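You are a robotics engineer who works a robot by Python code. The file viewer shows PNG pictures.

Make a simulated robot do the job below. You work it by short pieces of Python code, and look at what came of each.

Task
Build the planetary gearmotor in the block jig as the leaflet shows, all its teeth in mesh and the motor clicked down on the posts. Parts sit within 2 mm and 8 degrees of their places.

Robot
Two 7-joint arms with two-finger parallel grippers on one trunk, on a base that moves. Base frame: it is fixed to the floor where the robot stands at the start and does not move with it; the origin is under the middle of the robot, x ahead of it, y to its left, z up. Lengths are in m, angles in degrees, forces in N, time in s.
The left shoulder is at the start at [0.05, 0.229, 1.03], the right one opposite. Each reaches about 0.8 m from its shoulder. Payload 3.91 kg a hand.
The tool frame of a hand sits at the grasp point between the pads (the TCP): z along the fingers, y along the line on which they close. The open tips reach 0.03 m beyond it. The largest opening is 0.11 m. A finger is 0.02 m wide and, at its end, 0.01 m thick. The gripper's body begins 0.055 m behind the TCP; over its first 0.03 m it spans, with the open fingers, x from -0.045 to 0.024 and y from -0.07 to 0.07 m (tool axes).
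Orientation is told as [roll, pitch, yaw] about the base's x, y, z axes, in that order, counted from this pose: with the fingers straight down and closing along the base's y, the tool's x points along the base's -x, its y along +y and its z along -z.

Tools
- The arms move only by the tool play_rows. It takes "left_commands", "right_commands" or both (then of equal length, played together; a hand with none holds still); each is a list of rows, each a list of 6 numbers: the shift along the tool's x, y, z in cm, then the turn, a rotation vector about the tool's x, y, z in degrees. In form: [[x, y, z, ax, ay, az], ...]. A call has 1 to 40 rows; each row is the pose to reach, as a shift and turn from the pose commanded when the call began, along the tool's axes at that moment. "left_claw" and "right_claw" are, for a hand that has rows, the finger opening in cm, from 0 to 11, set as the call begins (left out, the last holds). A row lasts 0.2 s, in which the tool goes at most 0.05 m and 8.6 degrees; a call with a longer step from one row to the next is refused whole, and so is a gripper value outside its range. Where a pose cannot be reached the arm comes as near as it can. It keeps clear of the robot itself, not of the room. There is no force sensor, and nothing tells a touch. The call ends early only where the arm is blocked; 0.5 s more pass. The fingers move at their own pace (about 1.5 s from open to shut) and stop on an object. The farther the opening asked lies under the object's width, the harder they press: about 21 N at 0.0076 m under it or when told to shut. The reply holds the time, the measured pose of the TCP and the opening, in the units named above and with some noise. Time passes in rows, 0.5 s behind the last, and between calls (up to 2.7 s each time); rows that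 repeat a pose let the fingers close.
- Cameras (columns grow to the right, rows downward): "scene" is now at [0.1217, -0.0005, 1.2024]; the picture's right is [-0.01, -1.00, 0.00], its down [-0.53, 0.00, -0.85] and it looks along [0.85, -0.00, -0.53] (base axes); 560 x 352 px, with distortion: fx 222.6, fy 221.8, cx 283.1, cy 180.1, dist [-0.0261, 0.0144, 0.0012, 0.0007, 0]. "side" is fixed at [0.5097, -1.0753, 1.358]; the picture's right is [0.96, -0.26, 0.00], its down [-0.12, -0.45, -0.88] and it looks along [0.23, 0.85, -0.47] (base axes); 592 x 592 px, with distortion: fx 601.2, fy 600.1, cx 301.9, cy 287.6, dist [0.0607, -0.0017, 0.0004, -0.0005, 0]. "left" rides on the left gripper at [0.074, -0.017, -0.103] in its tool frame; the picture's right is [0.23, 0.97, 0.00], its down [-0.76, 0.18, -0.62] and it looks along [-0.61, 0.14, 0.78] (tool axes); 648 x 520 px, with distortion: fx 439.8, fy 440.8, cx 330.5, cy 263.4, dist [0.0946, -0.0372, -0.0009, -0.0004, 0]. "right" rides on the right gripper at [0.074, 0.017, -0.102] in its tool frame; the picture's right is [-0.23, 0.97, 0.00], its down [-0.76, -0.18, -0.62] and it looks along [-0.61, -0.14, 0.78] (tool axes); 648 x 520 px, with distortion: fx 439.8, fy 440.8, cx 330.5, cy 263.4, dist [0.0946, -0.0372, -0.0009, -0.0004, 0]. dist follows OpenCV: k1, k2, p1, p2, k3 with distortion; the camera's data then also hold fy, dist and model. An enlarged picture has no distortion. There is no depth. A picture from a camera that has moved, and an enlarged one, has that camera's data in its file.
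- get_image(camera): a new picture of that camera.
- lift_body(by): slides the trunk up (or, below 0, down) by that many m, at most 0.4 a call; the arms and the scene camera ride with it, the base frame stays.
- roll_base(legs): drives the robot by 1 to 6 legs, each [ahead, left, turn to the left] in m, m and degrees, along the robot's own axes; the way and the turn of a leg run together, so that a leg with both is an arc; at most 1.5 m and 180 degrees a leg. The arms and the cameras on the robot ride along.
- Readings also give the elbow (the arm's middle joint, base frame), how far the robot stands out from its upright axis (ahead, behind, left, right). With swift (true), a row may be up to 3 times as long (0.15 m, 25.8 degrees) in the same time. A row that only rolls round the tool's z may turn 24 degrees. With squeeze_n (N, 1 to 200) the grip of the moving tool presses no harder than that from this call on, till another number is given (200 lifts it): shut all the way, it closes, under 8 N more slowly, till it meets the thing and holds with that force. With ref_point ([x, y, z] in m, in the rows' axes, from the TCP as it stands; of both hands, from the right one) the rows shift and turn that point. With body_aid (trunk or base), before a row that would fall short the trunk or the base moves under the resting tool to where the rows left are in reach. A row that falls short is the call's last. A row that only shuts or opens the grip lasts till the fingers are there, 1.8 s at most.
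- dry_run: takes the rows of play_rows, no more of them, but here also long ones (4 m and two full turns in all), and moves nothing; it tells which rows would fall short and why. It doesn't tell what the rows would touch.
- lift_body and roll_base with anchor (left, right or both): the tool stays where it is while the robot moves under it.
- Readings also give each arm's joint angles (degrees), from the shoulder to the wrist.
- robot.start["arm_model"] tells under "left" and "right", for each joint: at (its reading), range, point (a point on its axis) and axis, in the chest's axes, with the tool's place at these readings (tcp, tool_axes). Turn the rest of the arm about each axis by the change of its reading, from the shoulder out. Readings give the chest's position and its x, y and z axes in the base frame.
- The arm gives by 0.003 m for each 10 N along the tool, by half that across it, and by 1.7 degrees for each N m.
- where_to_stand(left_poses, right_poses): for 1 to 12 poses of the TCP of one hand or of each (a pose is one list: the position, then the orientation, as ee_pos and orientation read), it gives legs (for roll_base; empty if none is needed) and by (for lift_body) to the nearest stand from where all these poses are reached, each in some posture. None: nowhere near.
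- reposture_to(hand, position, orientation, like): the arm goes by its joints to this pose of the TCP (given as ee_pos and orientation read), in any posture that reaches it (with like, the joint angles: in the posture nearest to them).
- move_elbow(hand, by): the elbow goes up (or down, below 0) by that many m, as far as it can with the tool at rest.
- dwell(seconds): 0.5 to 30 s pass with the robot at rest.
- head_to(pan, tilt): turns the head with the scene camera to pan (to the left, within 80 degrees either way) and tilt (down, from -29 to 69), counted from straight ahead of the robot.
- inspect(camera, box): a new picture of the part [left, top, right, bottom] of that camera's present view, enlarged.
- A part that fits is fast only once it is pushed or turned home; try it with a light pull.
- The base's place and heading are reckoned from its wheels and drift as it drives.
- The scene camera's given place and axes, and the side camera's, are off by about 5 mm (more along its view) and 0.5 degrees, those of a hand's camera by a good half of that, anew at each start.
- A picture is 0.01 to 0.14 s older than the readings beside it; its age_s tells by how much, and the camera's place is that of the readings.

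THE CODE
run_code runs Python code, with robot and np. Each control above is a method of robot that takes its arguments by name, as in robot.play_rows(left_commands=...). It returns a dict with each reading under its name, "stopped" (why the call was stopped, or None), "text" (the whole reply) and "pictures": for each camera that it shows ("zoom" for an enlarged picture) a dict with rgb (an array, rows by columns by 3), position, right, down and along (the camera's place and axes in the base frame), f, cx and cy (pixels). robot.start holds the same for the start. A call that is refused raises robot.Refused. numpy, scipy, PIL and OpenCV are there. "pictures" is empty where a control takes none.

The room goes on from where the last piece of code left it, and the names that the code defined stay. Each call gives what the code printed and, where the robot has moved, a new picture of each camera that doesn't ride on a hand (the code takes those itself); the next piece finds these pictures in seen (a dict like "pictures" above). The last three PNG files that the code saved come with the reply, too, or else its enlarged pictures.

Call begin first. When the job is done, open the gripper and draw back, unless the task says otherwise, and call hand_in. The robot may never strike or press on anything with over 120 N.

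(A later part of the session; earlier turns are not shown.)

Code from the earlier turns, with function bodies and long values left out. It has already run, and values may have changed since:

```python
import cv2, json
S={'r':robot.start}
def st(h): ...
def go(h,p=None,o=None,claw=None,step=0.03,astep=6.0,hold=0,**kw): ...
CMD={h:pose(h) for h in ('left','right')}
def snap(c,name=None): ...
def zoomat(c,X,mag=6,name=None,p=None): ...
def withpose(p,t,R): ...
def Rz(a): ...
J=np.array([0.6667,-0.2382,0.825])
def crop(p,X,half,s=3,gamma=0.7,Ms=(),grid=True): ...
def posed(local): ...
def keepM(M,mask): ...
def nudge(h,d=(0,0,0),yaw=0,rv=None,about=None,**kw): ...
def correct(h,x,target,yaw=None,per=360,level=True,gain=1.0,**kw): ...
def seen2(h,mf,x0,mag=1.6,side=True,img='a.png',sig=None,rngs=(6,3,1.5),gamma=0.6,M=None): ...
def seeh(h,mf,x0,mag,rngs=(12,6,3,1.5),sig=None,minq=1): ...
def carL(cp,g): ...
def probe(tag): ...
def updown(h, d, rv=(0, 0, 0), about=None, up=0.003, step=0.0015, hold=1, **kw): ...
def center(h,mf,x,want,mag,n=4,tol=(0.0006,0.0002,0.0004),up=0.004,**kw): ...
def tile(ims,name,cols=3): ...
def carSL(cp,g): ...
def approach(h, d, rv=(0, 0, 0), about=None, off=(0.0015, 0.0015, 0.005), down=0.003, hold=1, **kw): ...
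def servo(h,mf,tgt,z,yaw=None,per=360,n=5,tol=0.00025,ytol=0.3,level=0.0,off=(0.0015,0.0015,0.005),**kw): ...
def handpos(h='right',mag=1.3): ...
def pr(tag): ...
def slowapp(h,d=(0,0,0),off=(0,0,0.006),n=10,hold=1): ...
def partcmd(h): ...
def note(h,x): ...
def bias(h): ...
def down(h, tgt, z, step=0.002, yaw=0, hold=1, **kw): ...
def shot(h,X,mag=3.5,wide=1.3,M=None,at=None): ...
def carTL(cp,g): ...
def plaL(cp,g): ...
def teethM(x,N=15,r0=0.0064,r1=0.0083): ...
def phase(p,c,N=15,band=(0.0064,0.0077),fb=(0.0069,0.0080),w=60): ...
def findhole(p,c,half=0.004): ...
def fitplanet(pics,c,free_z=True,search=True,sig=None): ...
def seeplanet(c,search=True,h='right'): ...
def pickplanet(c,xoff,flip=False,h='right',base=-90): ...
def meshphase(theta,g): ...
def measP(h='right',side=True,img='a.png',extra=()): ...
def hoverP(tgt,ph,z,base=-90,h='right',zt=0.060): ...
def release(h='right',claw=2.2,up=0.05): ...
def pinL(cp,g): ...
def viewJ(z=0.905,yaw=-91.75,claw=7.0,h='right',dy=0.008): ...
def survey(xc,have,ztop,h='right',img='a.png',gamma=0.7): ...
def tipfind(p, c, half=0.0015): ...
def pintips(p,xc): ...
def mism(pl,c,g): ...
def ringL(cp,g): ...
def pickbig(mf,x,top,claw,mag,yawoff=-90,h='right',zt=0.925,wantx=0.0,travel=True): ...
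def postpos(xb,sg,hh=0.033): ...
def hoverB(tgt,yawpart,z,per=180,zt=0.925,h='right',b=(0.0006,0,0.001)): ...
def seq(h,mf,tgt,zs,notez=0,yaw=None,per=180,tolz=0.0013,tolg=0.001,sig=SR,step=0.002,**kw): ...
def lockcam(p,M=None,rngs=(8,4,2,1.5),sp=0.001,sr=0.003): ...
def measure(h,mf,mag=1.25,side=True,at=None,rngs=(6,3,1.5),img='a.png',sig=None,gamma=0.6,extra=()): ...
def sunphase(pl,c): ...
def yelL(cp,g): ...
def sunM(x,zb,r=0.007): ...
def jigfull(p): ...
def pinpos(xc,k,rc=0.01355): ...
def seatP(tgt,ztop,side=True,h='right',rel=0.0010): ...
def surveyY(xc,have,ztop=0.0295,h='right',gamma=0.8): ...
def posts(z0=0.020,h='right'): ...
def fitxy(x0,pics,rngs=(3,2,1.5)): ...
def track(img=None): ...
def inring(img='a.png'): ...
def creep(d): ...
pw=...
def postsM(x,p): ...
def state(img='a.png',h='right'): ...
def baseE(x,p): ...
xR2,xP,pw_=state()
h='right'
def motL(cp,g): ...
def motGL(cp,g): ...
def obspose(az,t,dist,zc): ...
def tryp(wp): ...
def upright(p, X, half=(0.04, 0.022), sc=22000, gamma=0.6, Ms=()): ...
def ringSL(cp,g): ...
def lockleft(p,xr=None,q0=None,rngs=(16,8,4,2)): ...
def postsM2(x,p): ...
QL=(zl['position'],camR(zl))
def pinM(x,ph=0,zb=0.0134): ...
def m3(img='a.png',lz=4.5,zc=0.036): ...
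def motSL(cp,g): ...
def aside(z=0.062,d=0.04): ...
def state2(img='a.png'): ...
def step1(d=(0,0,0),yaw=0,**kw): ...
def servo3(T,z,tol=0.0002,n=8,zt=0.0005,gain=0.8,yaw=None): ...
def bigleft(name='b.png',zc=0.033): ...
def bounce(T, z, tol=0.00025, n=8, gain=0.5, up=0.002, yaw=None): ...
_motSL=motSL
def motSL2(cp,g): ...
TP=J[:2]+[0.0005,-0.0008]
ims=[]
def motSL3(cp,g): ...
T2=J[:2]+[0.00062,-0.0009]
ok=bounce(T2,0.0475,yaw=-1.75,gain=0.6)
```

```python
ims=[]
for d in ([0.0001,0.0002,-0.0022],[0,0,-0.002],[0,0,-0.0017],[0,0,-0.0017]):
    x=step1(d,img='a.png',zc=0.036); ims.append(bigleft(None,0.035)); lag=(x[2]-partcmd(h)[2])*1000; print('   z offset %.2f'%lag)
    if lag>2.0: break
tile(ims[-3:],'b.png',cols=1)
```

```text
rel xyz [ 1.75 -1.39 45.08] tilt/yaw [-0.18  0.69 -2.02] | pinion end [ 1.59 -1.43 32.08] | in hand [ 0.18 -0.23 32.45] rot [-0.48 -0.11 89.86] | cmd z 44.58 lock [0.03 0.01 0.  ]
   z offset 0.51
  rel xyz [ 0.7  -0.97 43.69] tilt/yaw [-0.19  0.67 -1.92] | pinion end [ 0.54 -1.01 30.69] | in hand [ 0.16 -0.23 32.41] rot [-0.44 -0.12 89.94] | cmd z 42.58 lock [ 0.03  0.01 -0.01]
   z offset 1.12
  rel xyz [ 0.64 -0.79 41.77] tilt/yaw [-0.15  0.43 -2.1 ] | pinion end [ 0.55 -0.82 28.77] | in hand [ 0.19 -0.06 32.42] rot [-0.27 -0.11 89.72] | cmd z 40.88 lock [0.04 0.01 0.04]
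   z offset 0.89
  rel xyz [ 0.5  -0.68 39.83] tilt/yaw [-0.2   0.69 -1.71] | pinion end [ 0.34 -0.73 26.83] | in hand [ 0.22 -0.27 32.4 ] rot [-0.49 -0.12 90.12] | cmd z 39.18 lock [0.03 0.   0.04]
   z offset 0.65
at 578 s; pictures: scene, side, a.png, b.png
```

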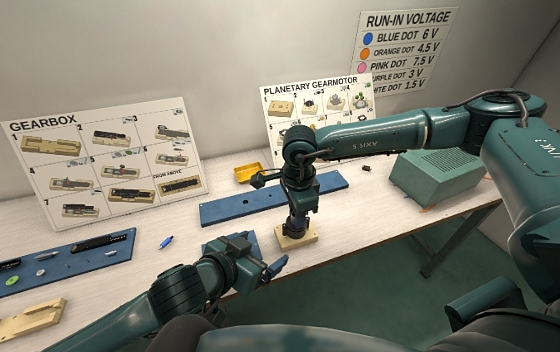

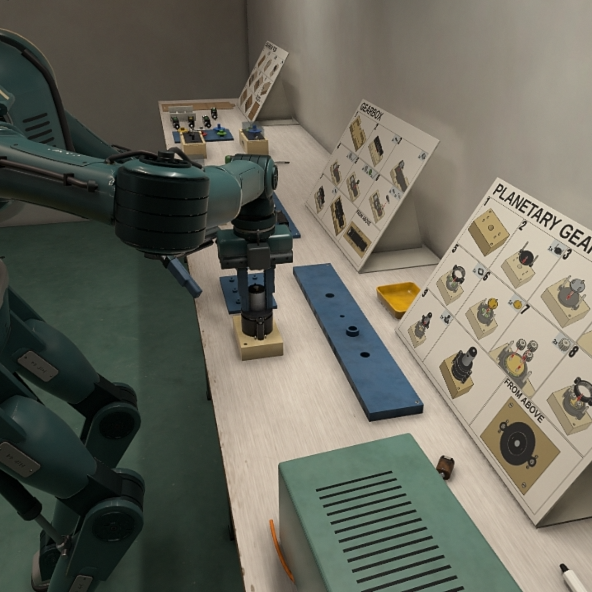

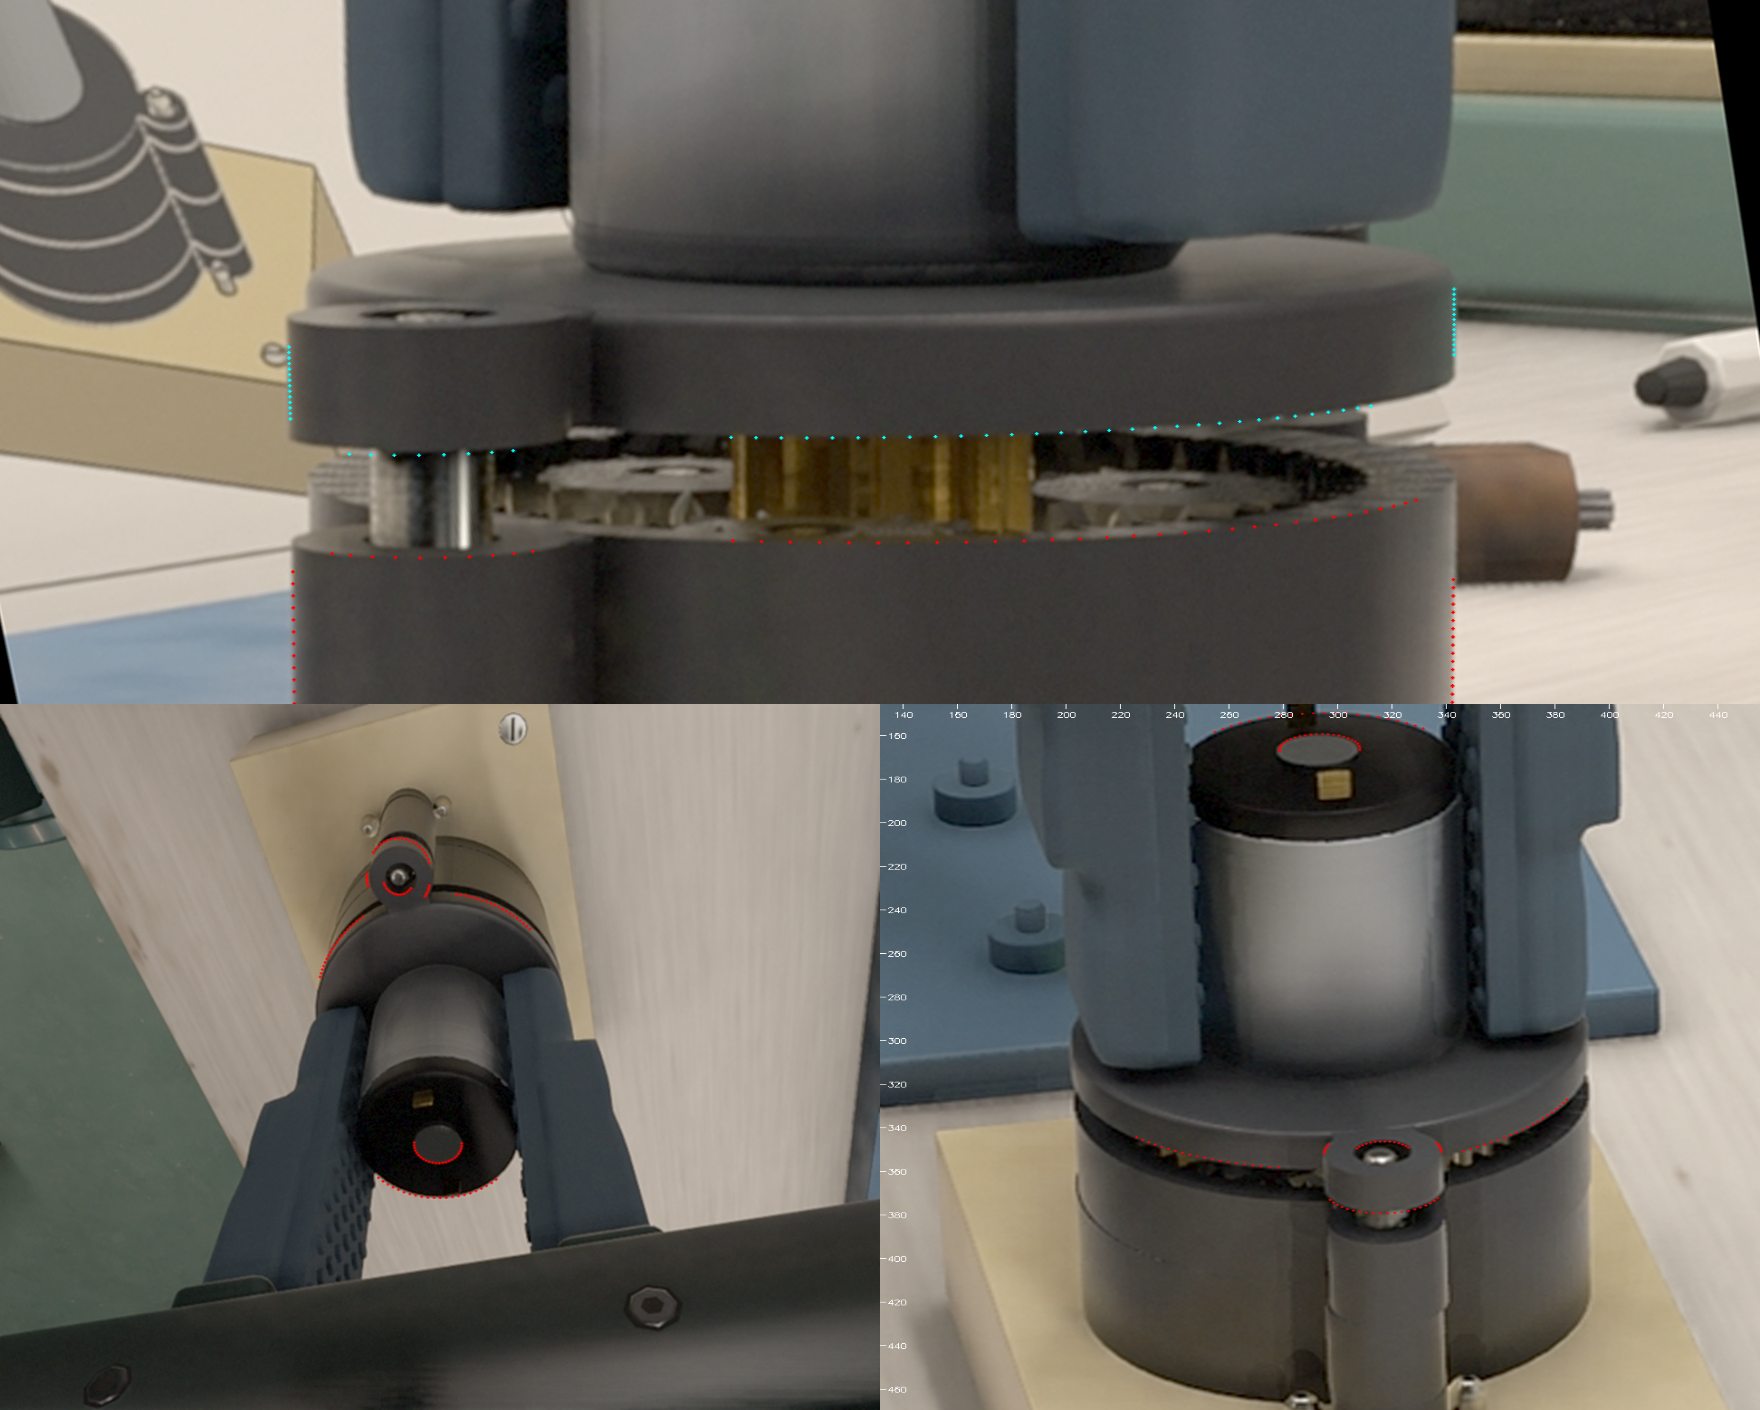

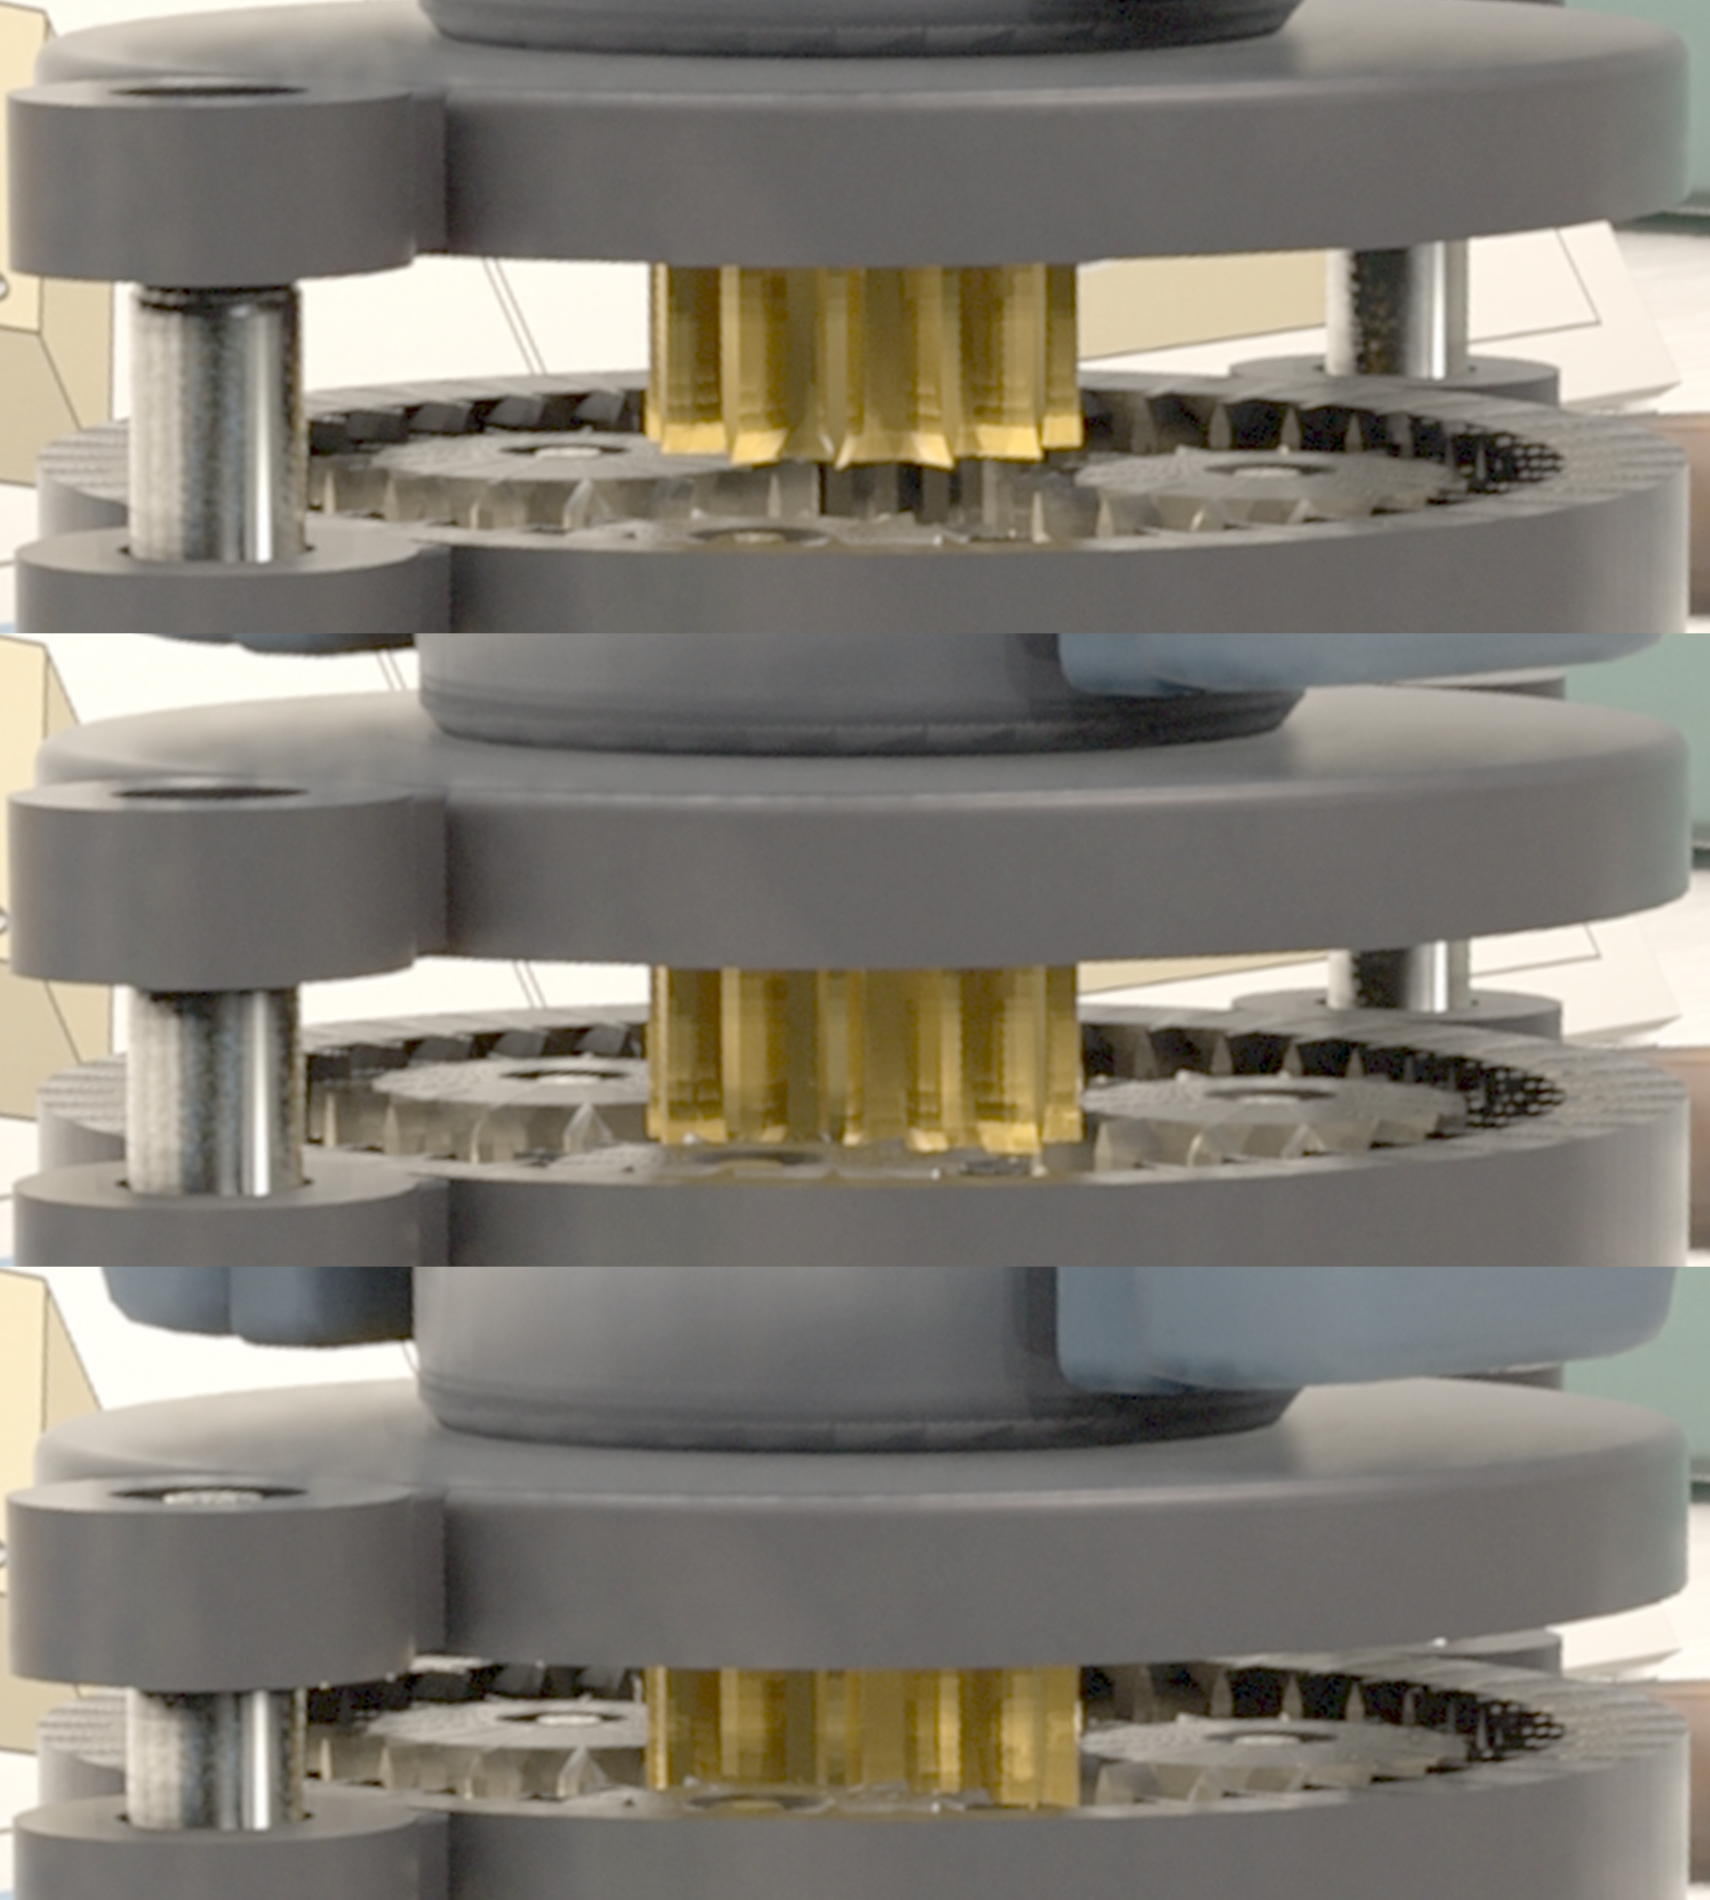

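```python
ims=[]
for d in ([0,0,-0.0014],[0,0,-0.0013],[0,0,-0.0012]):
    x=step1(d,img='a.png',zc=0.036); ims.append(bigleft(None,0.035)); lag=(x[2]-partcmd(h)[2])*1000; print('   z offset %.2f'%lag)
    if lag>2.0: break
tile(ims[-3:],'b.png',cols=1)
```

```text
rel xyz [ 0.52 -0.79 38.37] tilt/yaw [-0.2   0.51 -1.77] | pinion end [ 0.4  -0.83 25.37] | in hand [ 0.13 -0.18 32.44] rot [-0.37 -0.11 90.09] | cmd z 37.78 lock [ 0.05 -0.    0.04]
   z offset 0.60
  rel xyz [ 0.54 -0.78 37.06] tilt/yaw [-0.21  0.53 -1.73] | pinion end [ 0.42 -0.82 24.06] | in hand [ 0.14 -0.19 32.38] rot [-0.38 -0.11 90.12] | cmd z 36.48 lock [0.04 0.02 0.04]
   z offset 0.58
  rel xyz [ 0.57 -0.8  36.95] tilt/yaw [-0.2   0.47 -1.75] | pinion end [ 0.47 -0.85 23.95] | in hand [ 0.1  -0.16 32.37] rot [-0.32 -0.11 90.1 ] | cmd z 35.28 lock [0.03 0.02 0.04]
   z offset 1.67
at 580 s; pictures: scene, side, a.png, b.png
```

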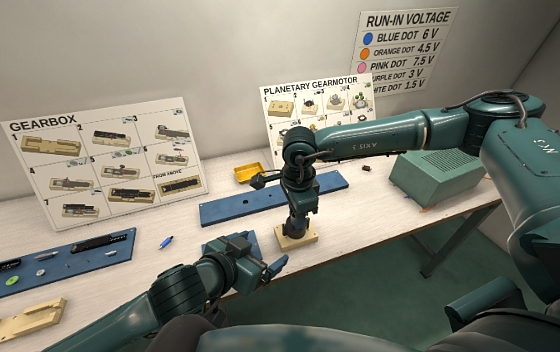

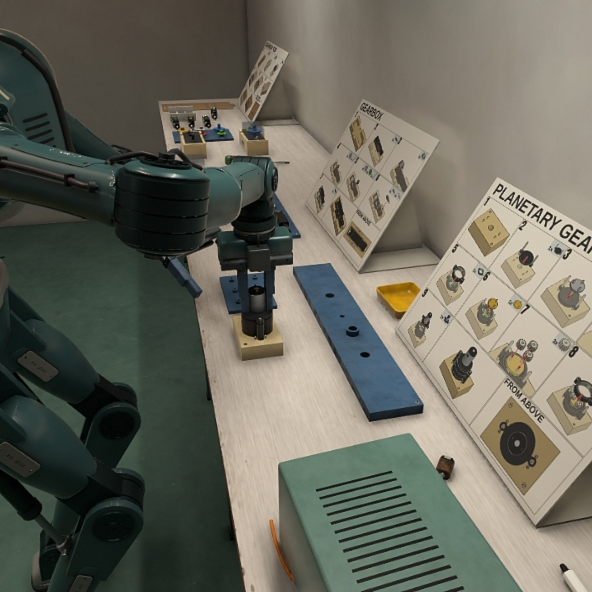

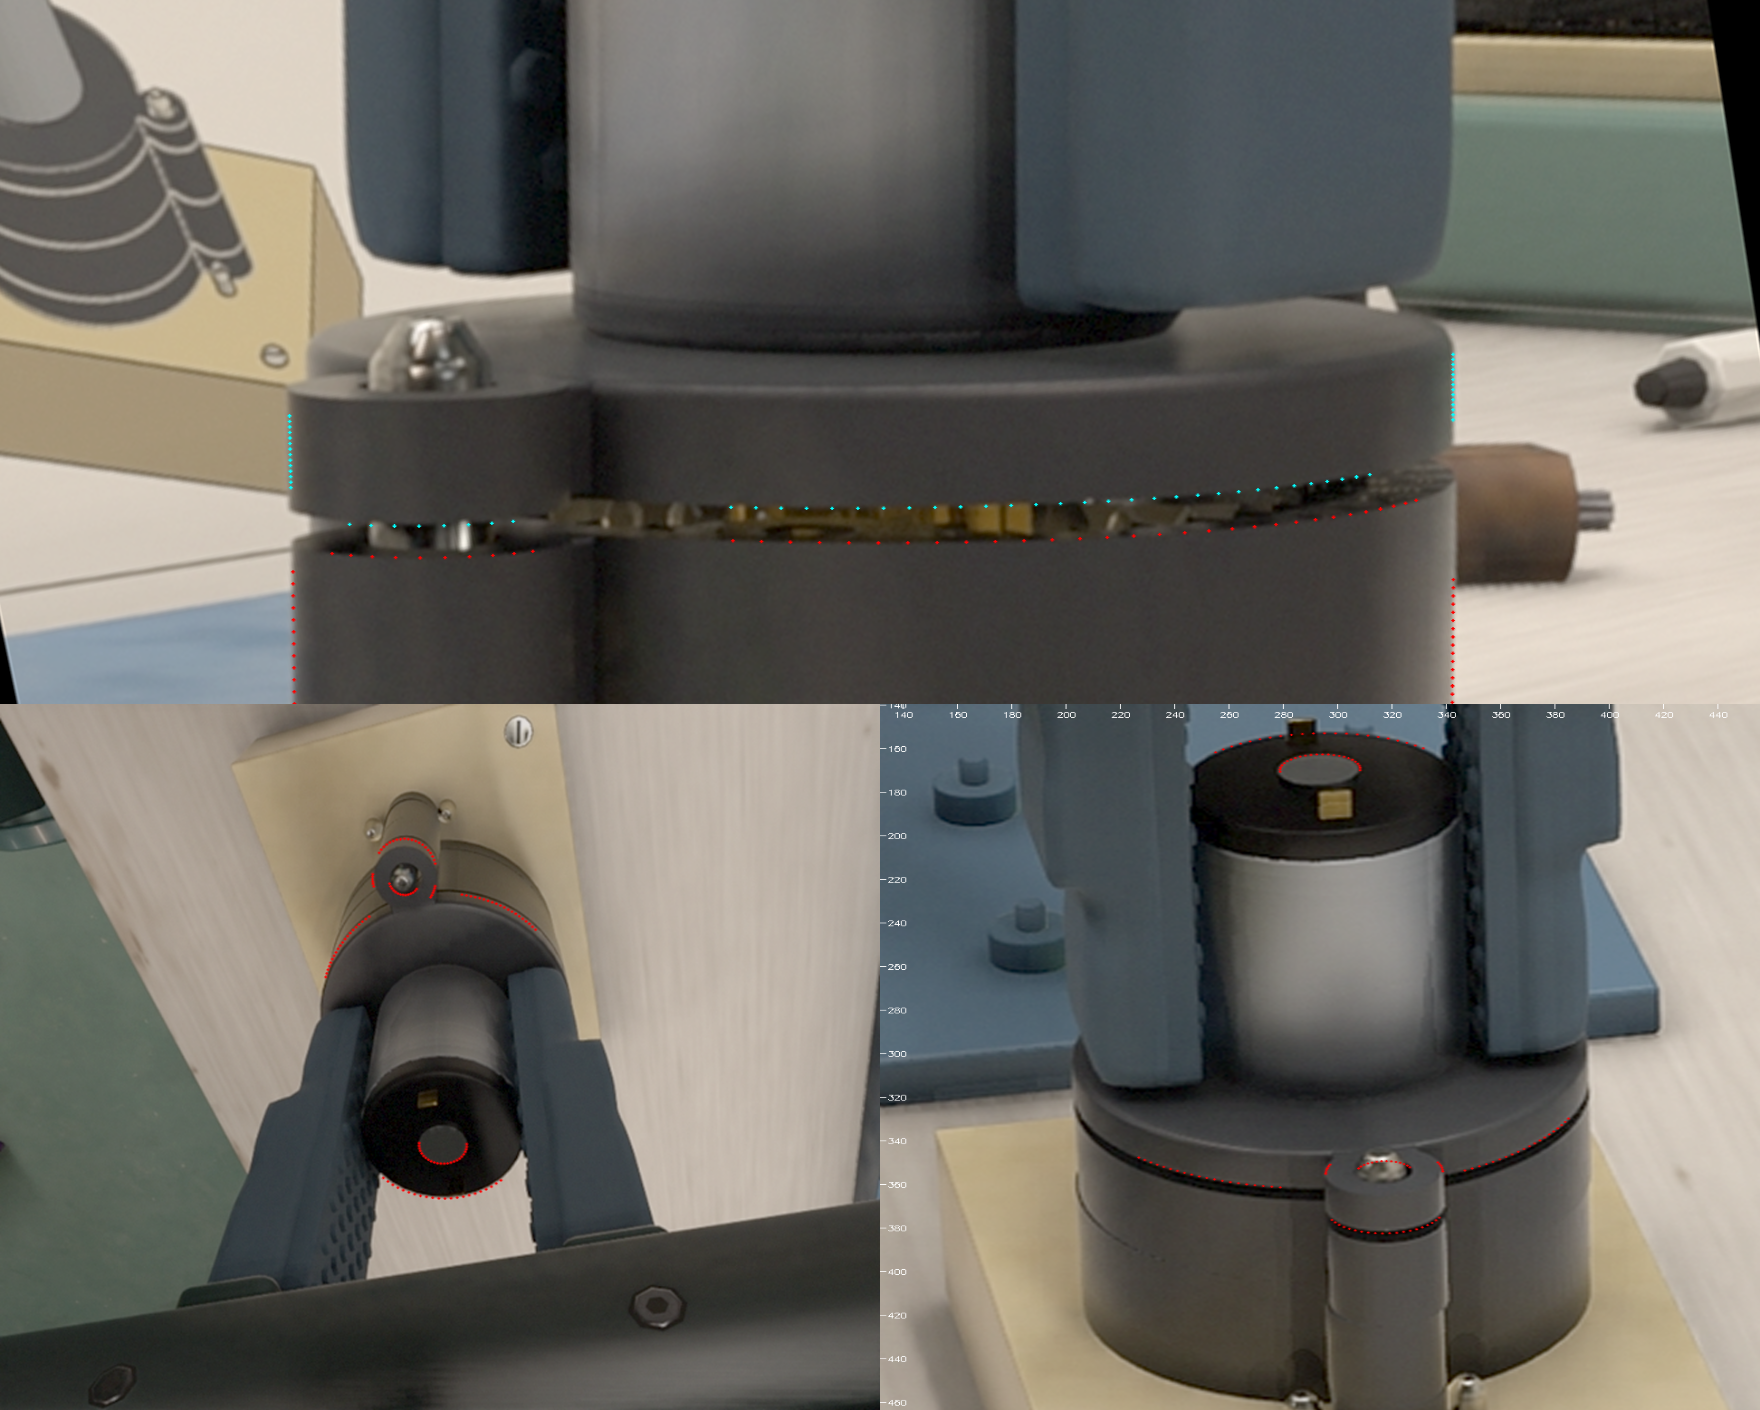

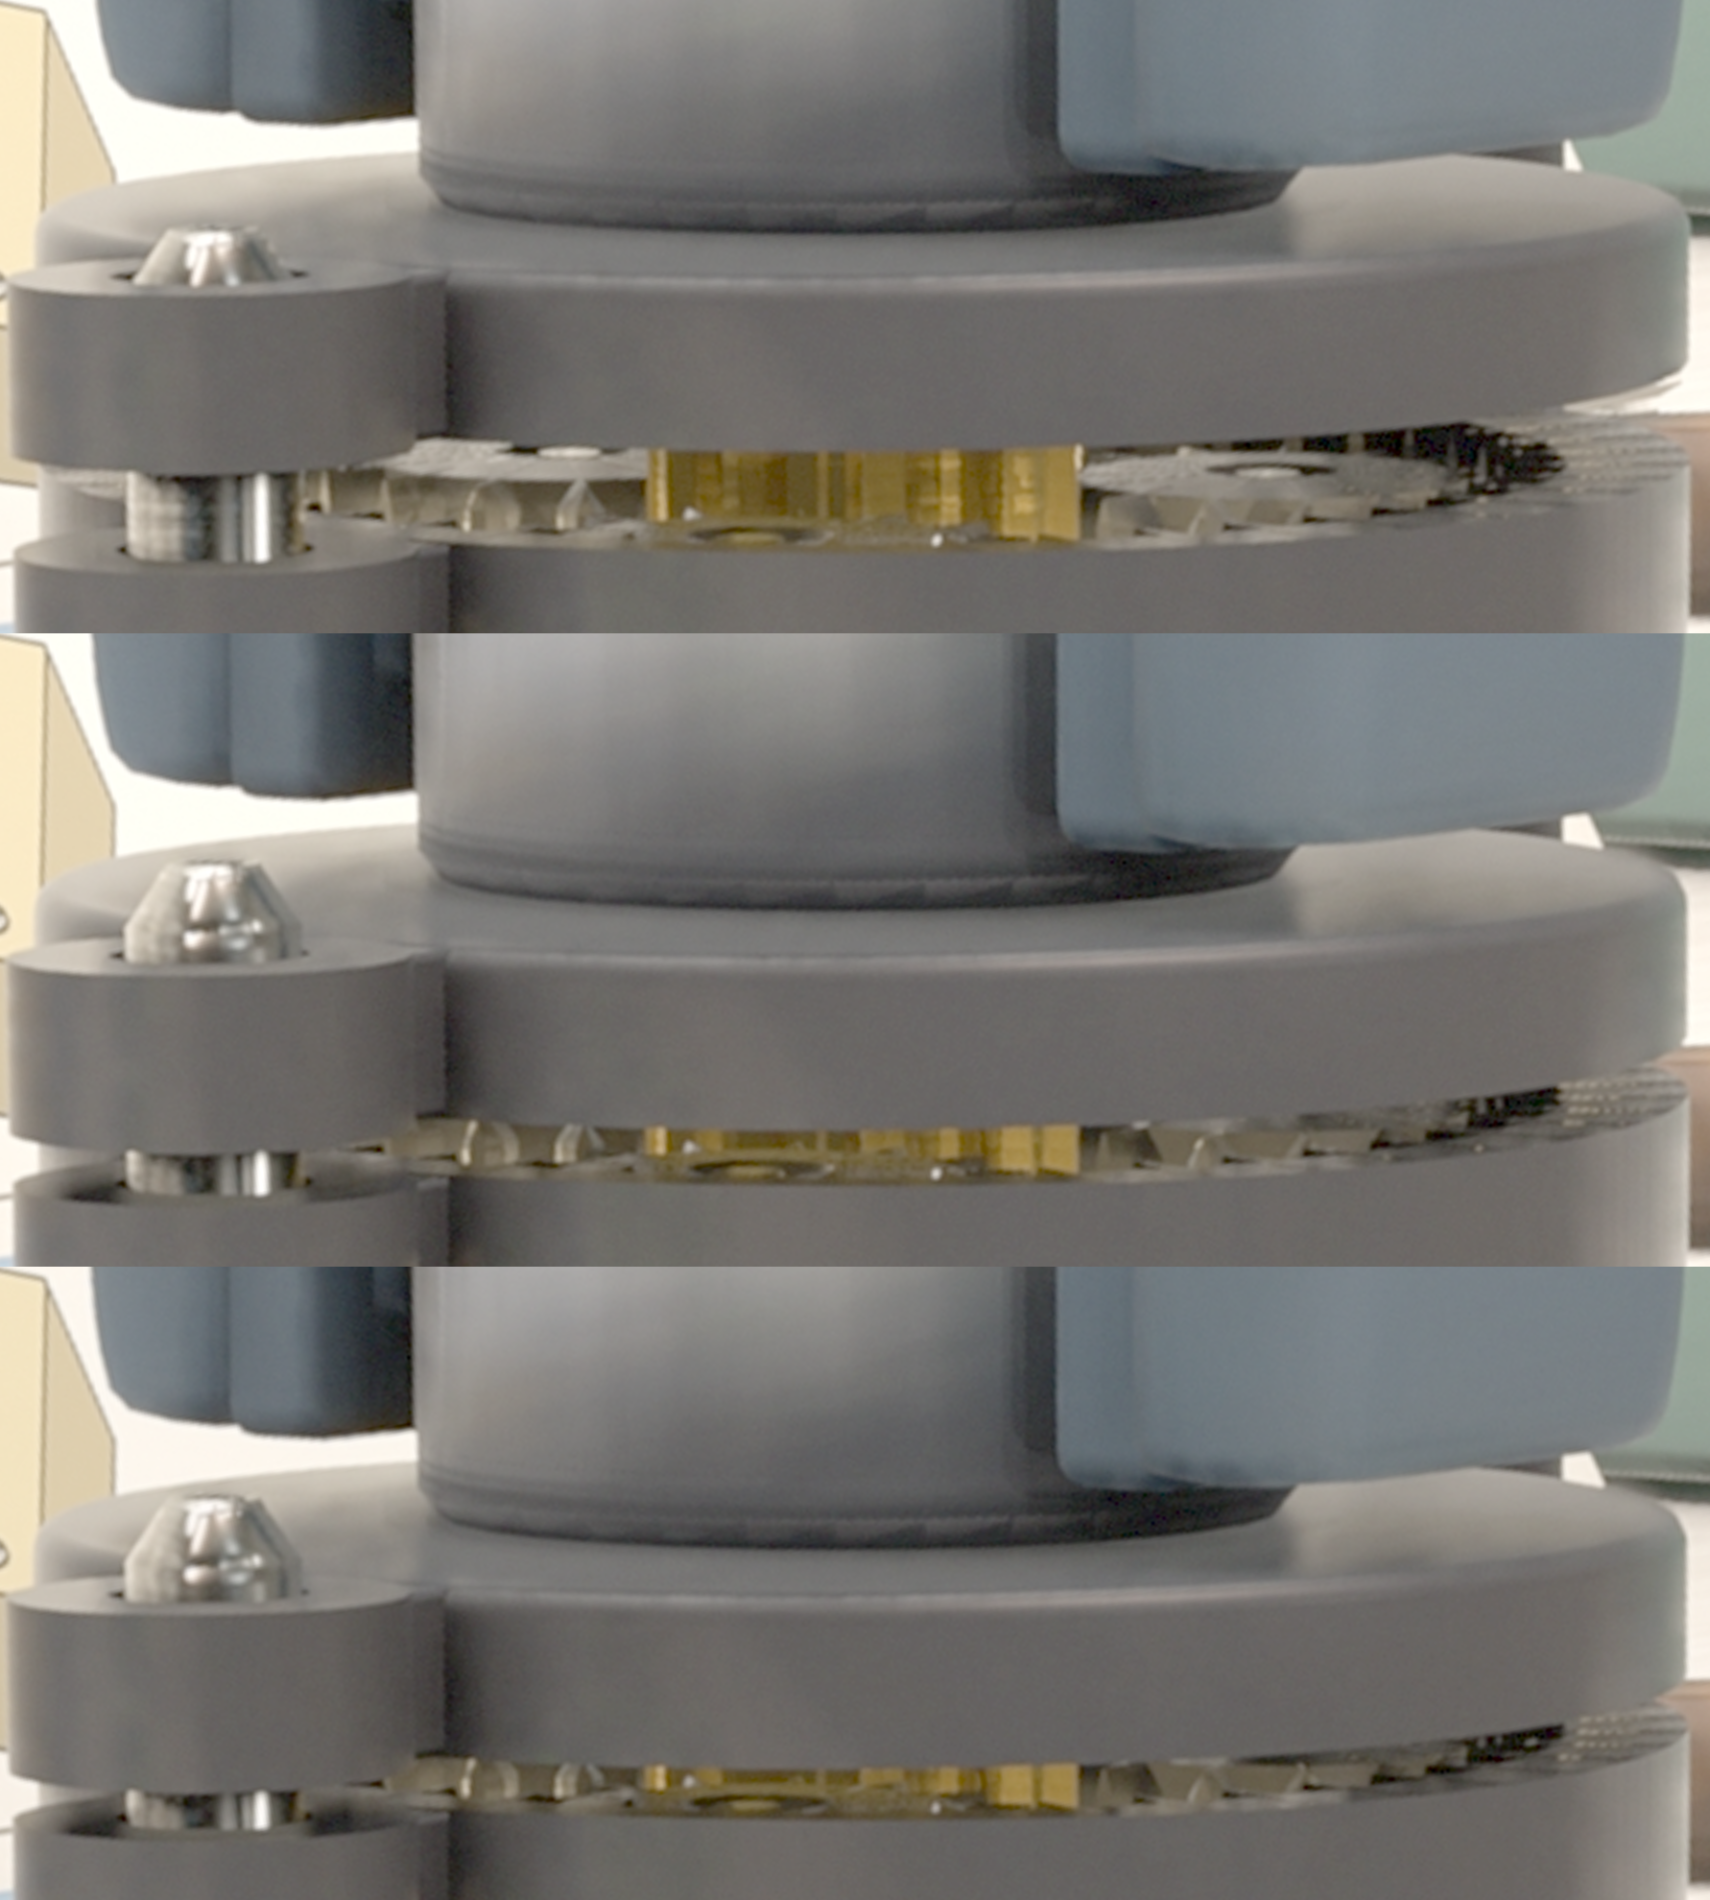

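```python
ims=[]
for i in range(4):
    nudge(h,[0,0,-0.0015],step=0.00075,quiet=True); x=m3(img='a.png',zc=0.036); ims.append(bigleft(None,0.035)); lag=(x[2]-partcmd(h)[2])*1000
    print('   z offset %.2f  ~force %.0f N'%(lag,(lag-0.7)*3.3)); st(h)
    if x[2]-J[2]<0.0360: break
tile(ims[-3:],'b.png',cols=1)
```

```text
rel xyz [ 0.6  -0.96 35.54] tilt/yaw [-0.19  0.19 -1.89] | pinion end [ 0.56 -1.   22.54] | in hand [-0.05 -0.15 32.36] rot [ 0.02 -0.1  89.95] | cmd z 33.78 lock [ 0.11 -0.12  0.01]
   z offset 1.76  ~force 4 N
right t=580.3 [ 0.6674 -0.2391  0.8928] [-0.2, -0.1, -91.9] w 0.0273 err mm [ 0.6 -0.2  1.5]
at 580 s; pictures: scene, side, a.png, b.png
```

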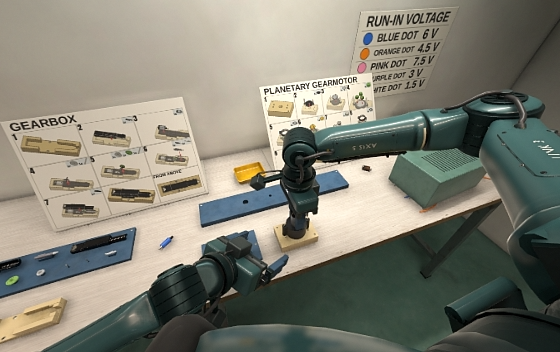

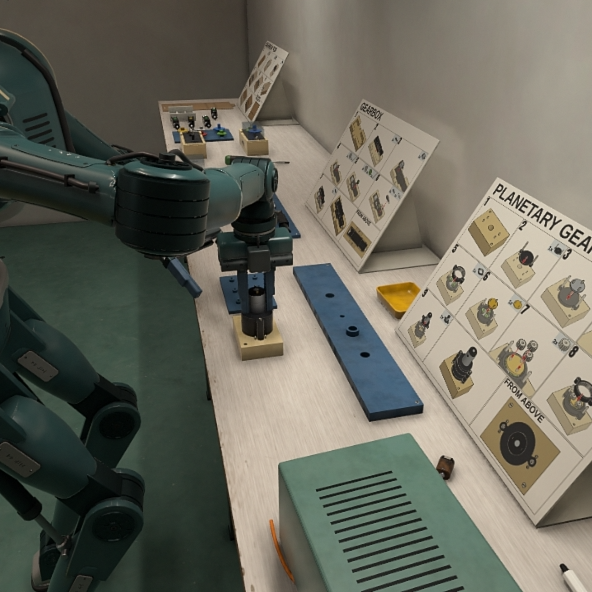

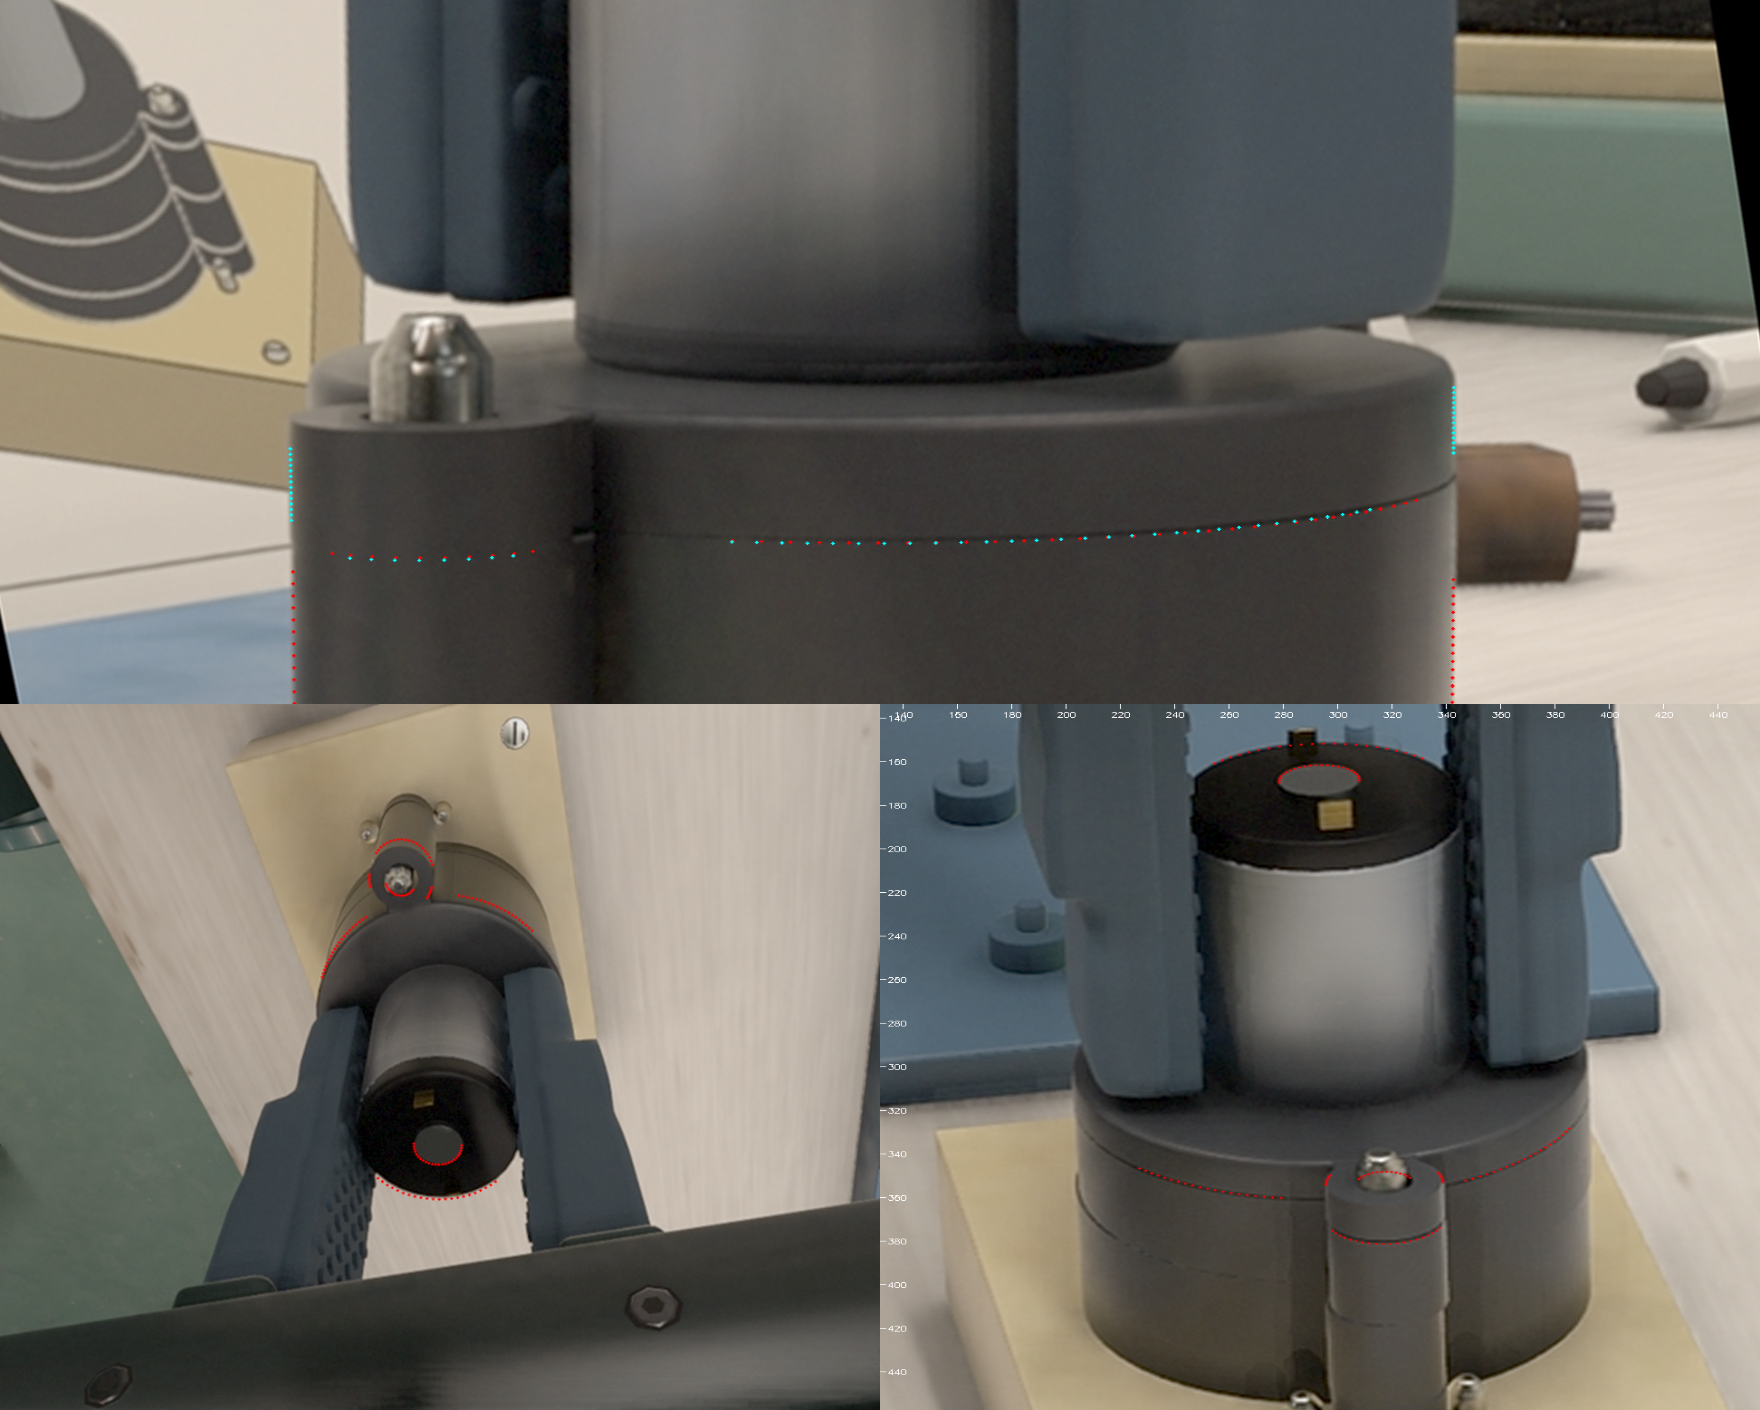

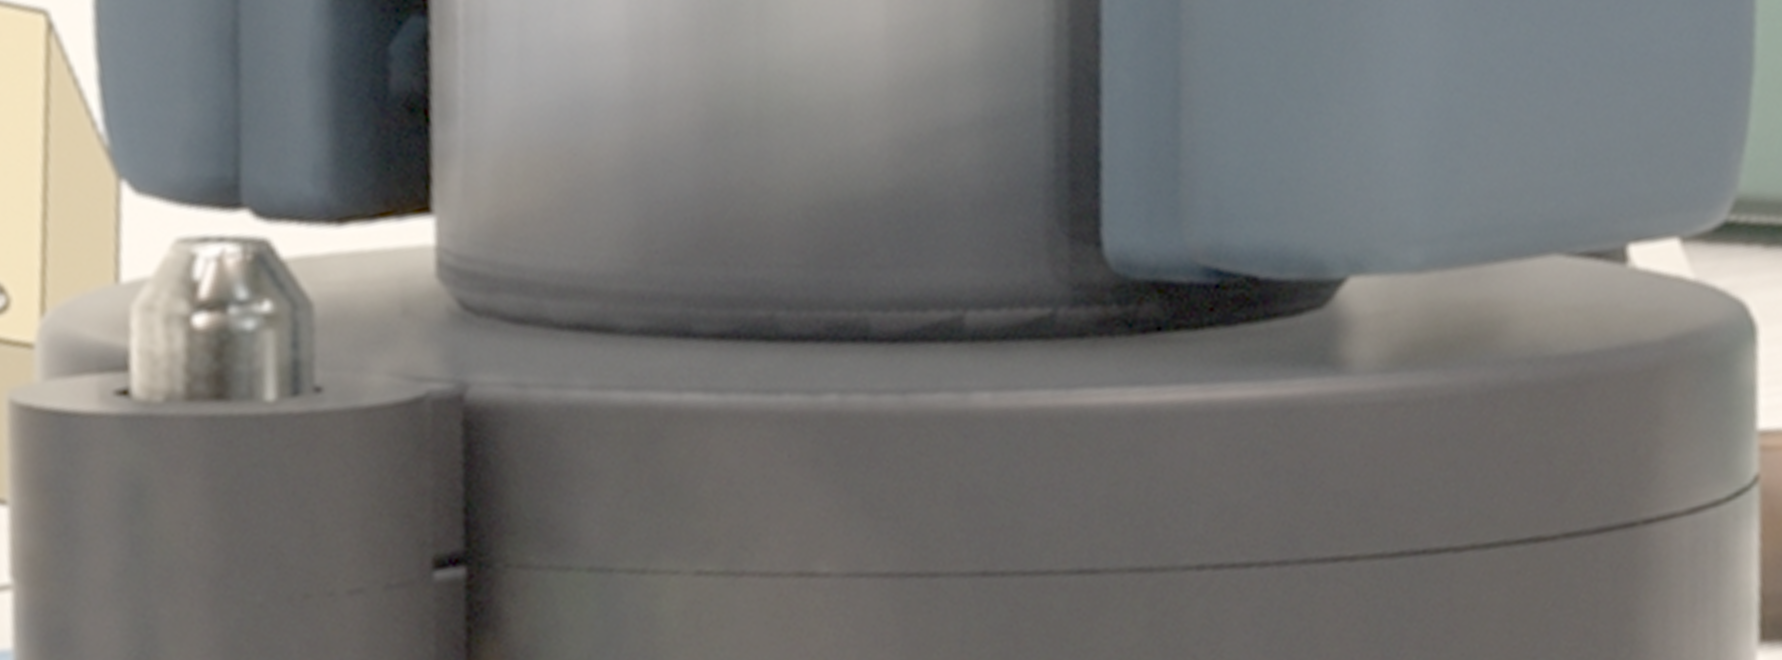

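```python
def fullleft():
    z=withpose(zoomat('left',J+[0,0,0.02],4.2,p=withpose(snap('left'),*QL)),*QL)
    return upright(z,J+[0,0,0.019],(0.032,0.027),sc=14500,gamma=0.5)
def sidec():
    s=zoomat('side',J+[0,0,0.03],6); return cv2.resize(crop(s,J+[0,0,0.025],0.045,3,0.55,[],grid=False),(783,783))
z0=CMD[h][0][2]
nudge(h,[0,0,-0.0035],step=0.0007,hold=3); I1=fullleft(); s1=sidec()
go(h,np.r_[CMD[h][0][:2],z0+0.001],step=0.001,hold=1); I2=fullleft()
nudge(h,[0,0,0.0018],step=0.0006,hold=1); I3=fullleft(); s3=sidec()
tile([I1,I3],'a.png',cols=2); tile([s1,s3],'b.png',cols=2)
```

```text
right t=582.0 [ 0.6675 -0.2387  0.8927] [-0.1, 0.0, -91.9] w 0.0273 err mm [0.7 0.2 4.9]
right t=583.3 [ 0.6673 -0.2388  0.8933] [-0.2, -0.1, -92.0] w 0.0273 err mm [0.5 0.1 1. ]
right t=584.3 [ 0.6653 -0.2393  0.8962] [-0.1, -0.1, -91.9] w 0.0273 err mm [-1.5 -0.4  2.1]
at 584 s; pictures: scene, side, a.png, b.png
```

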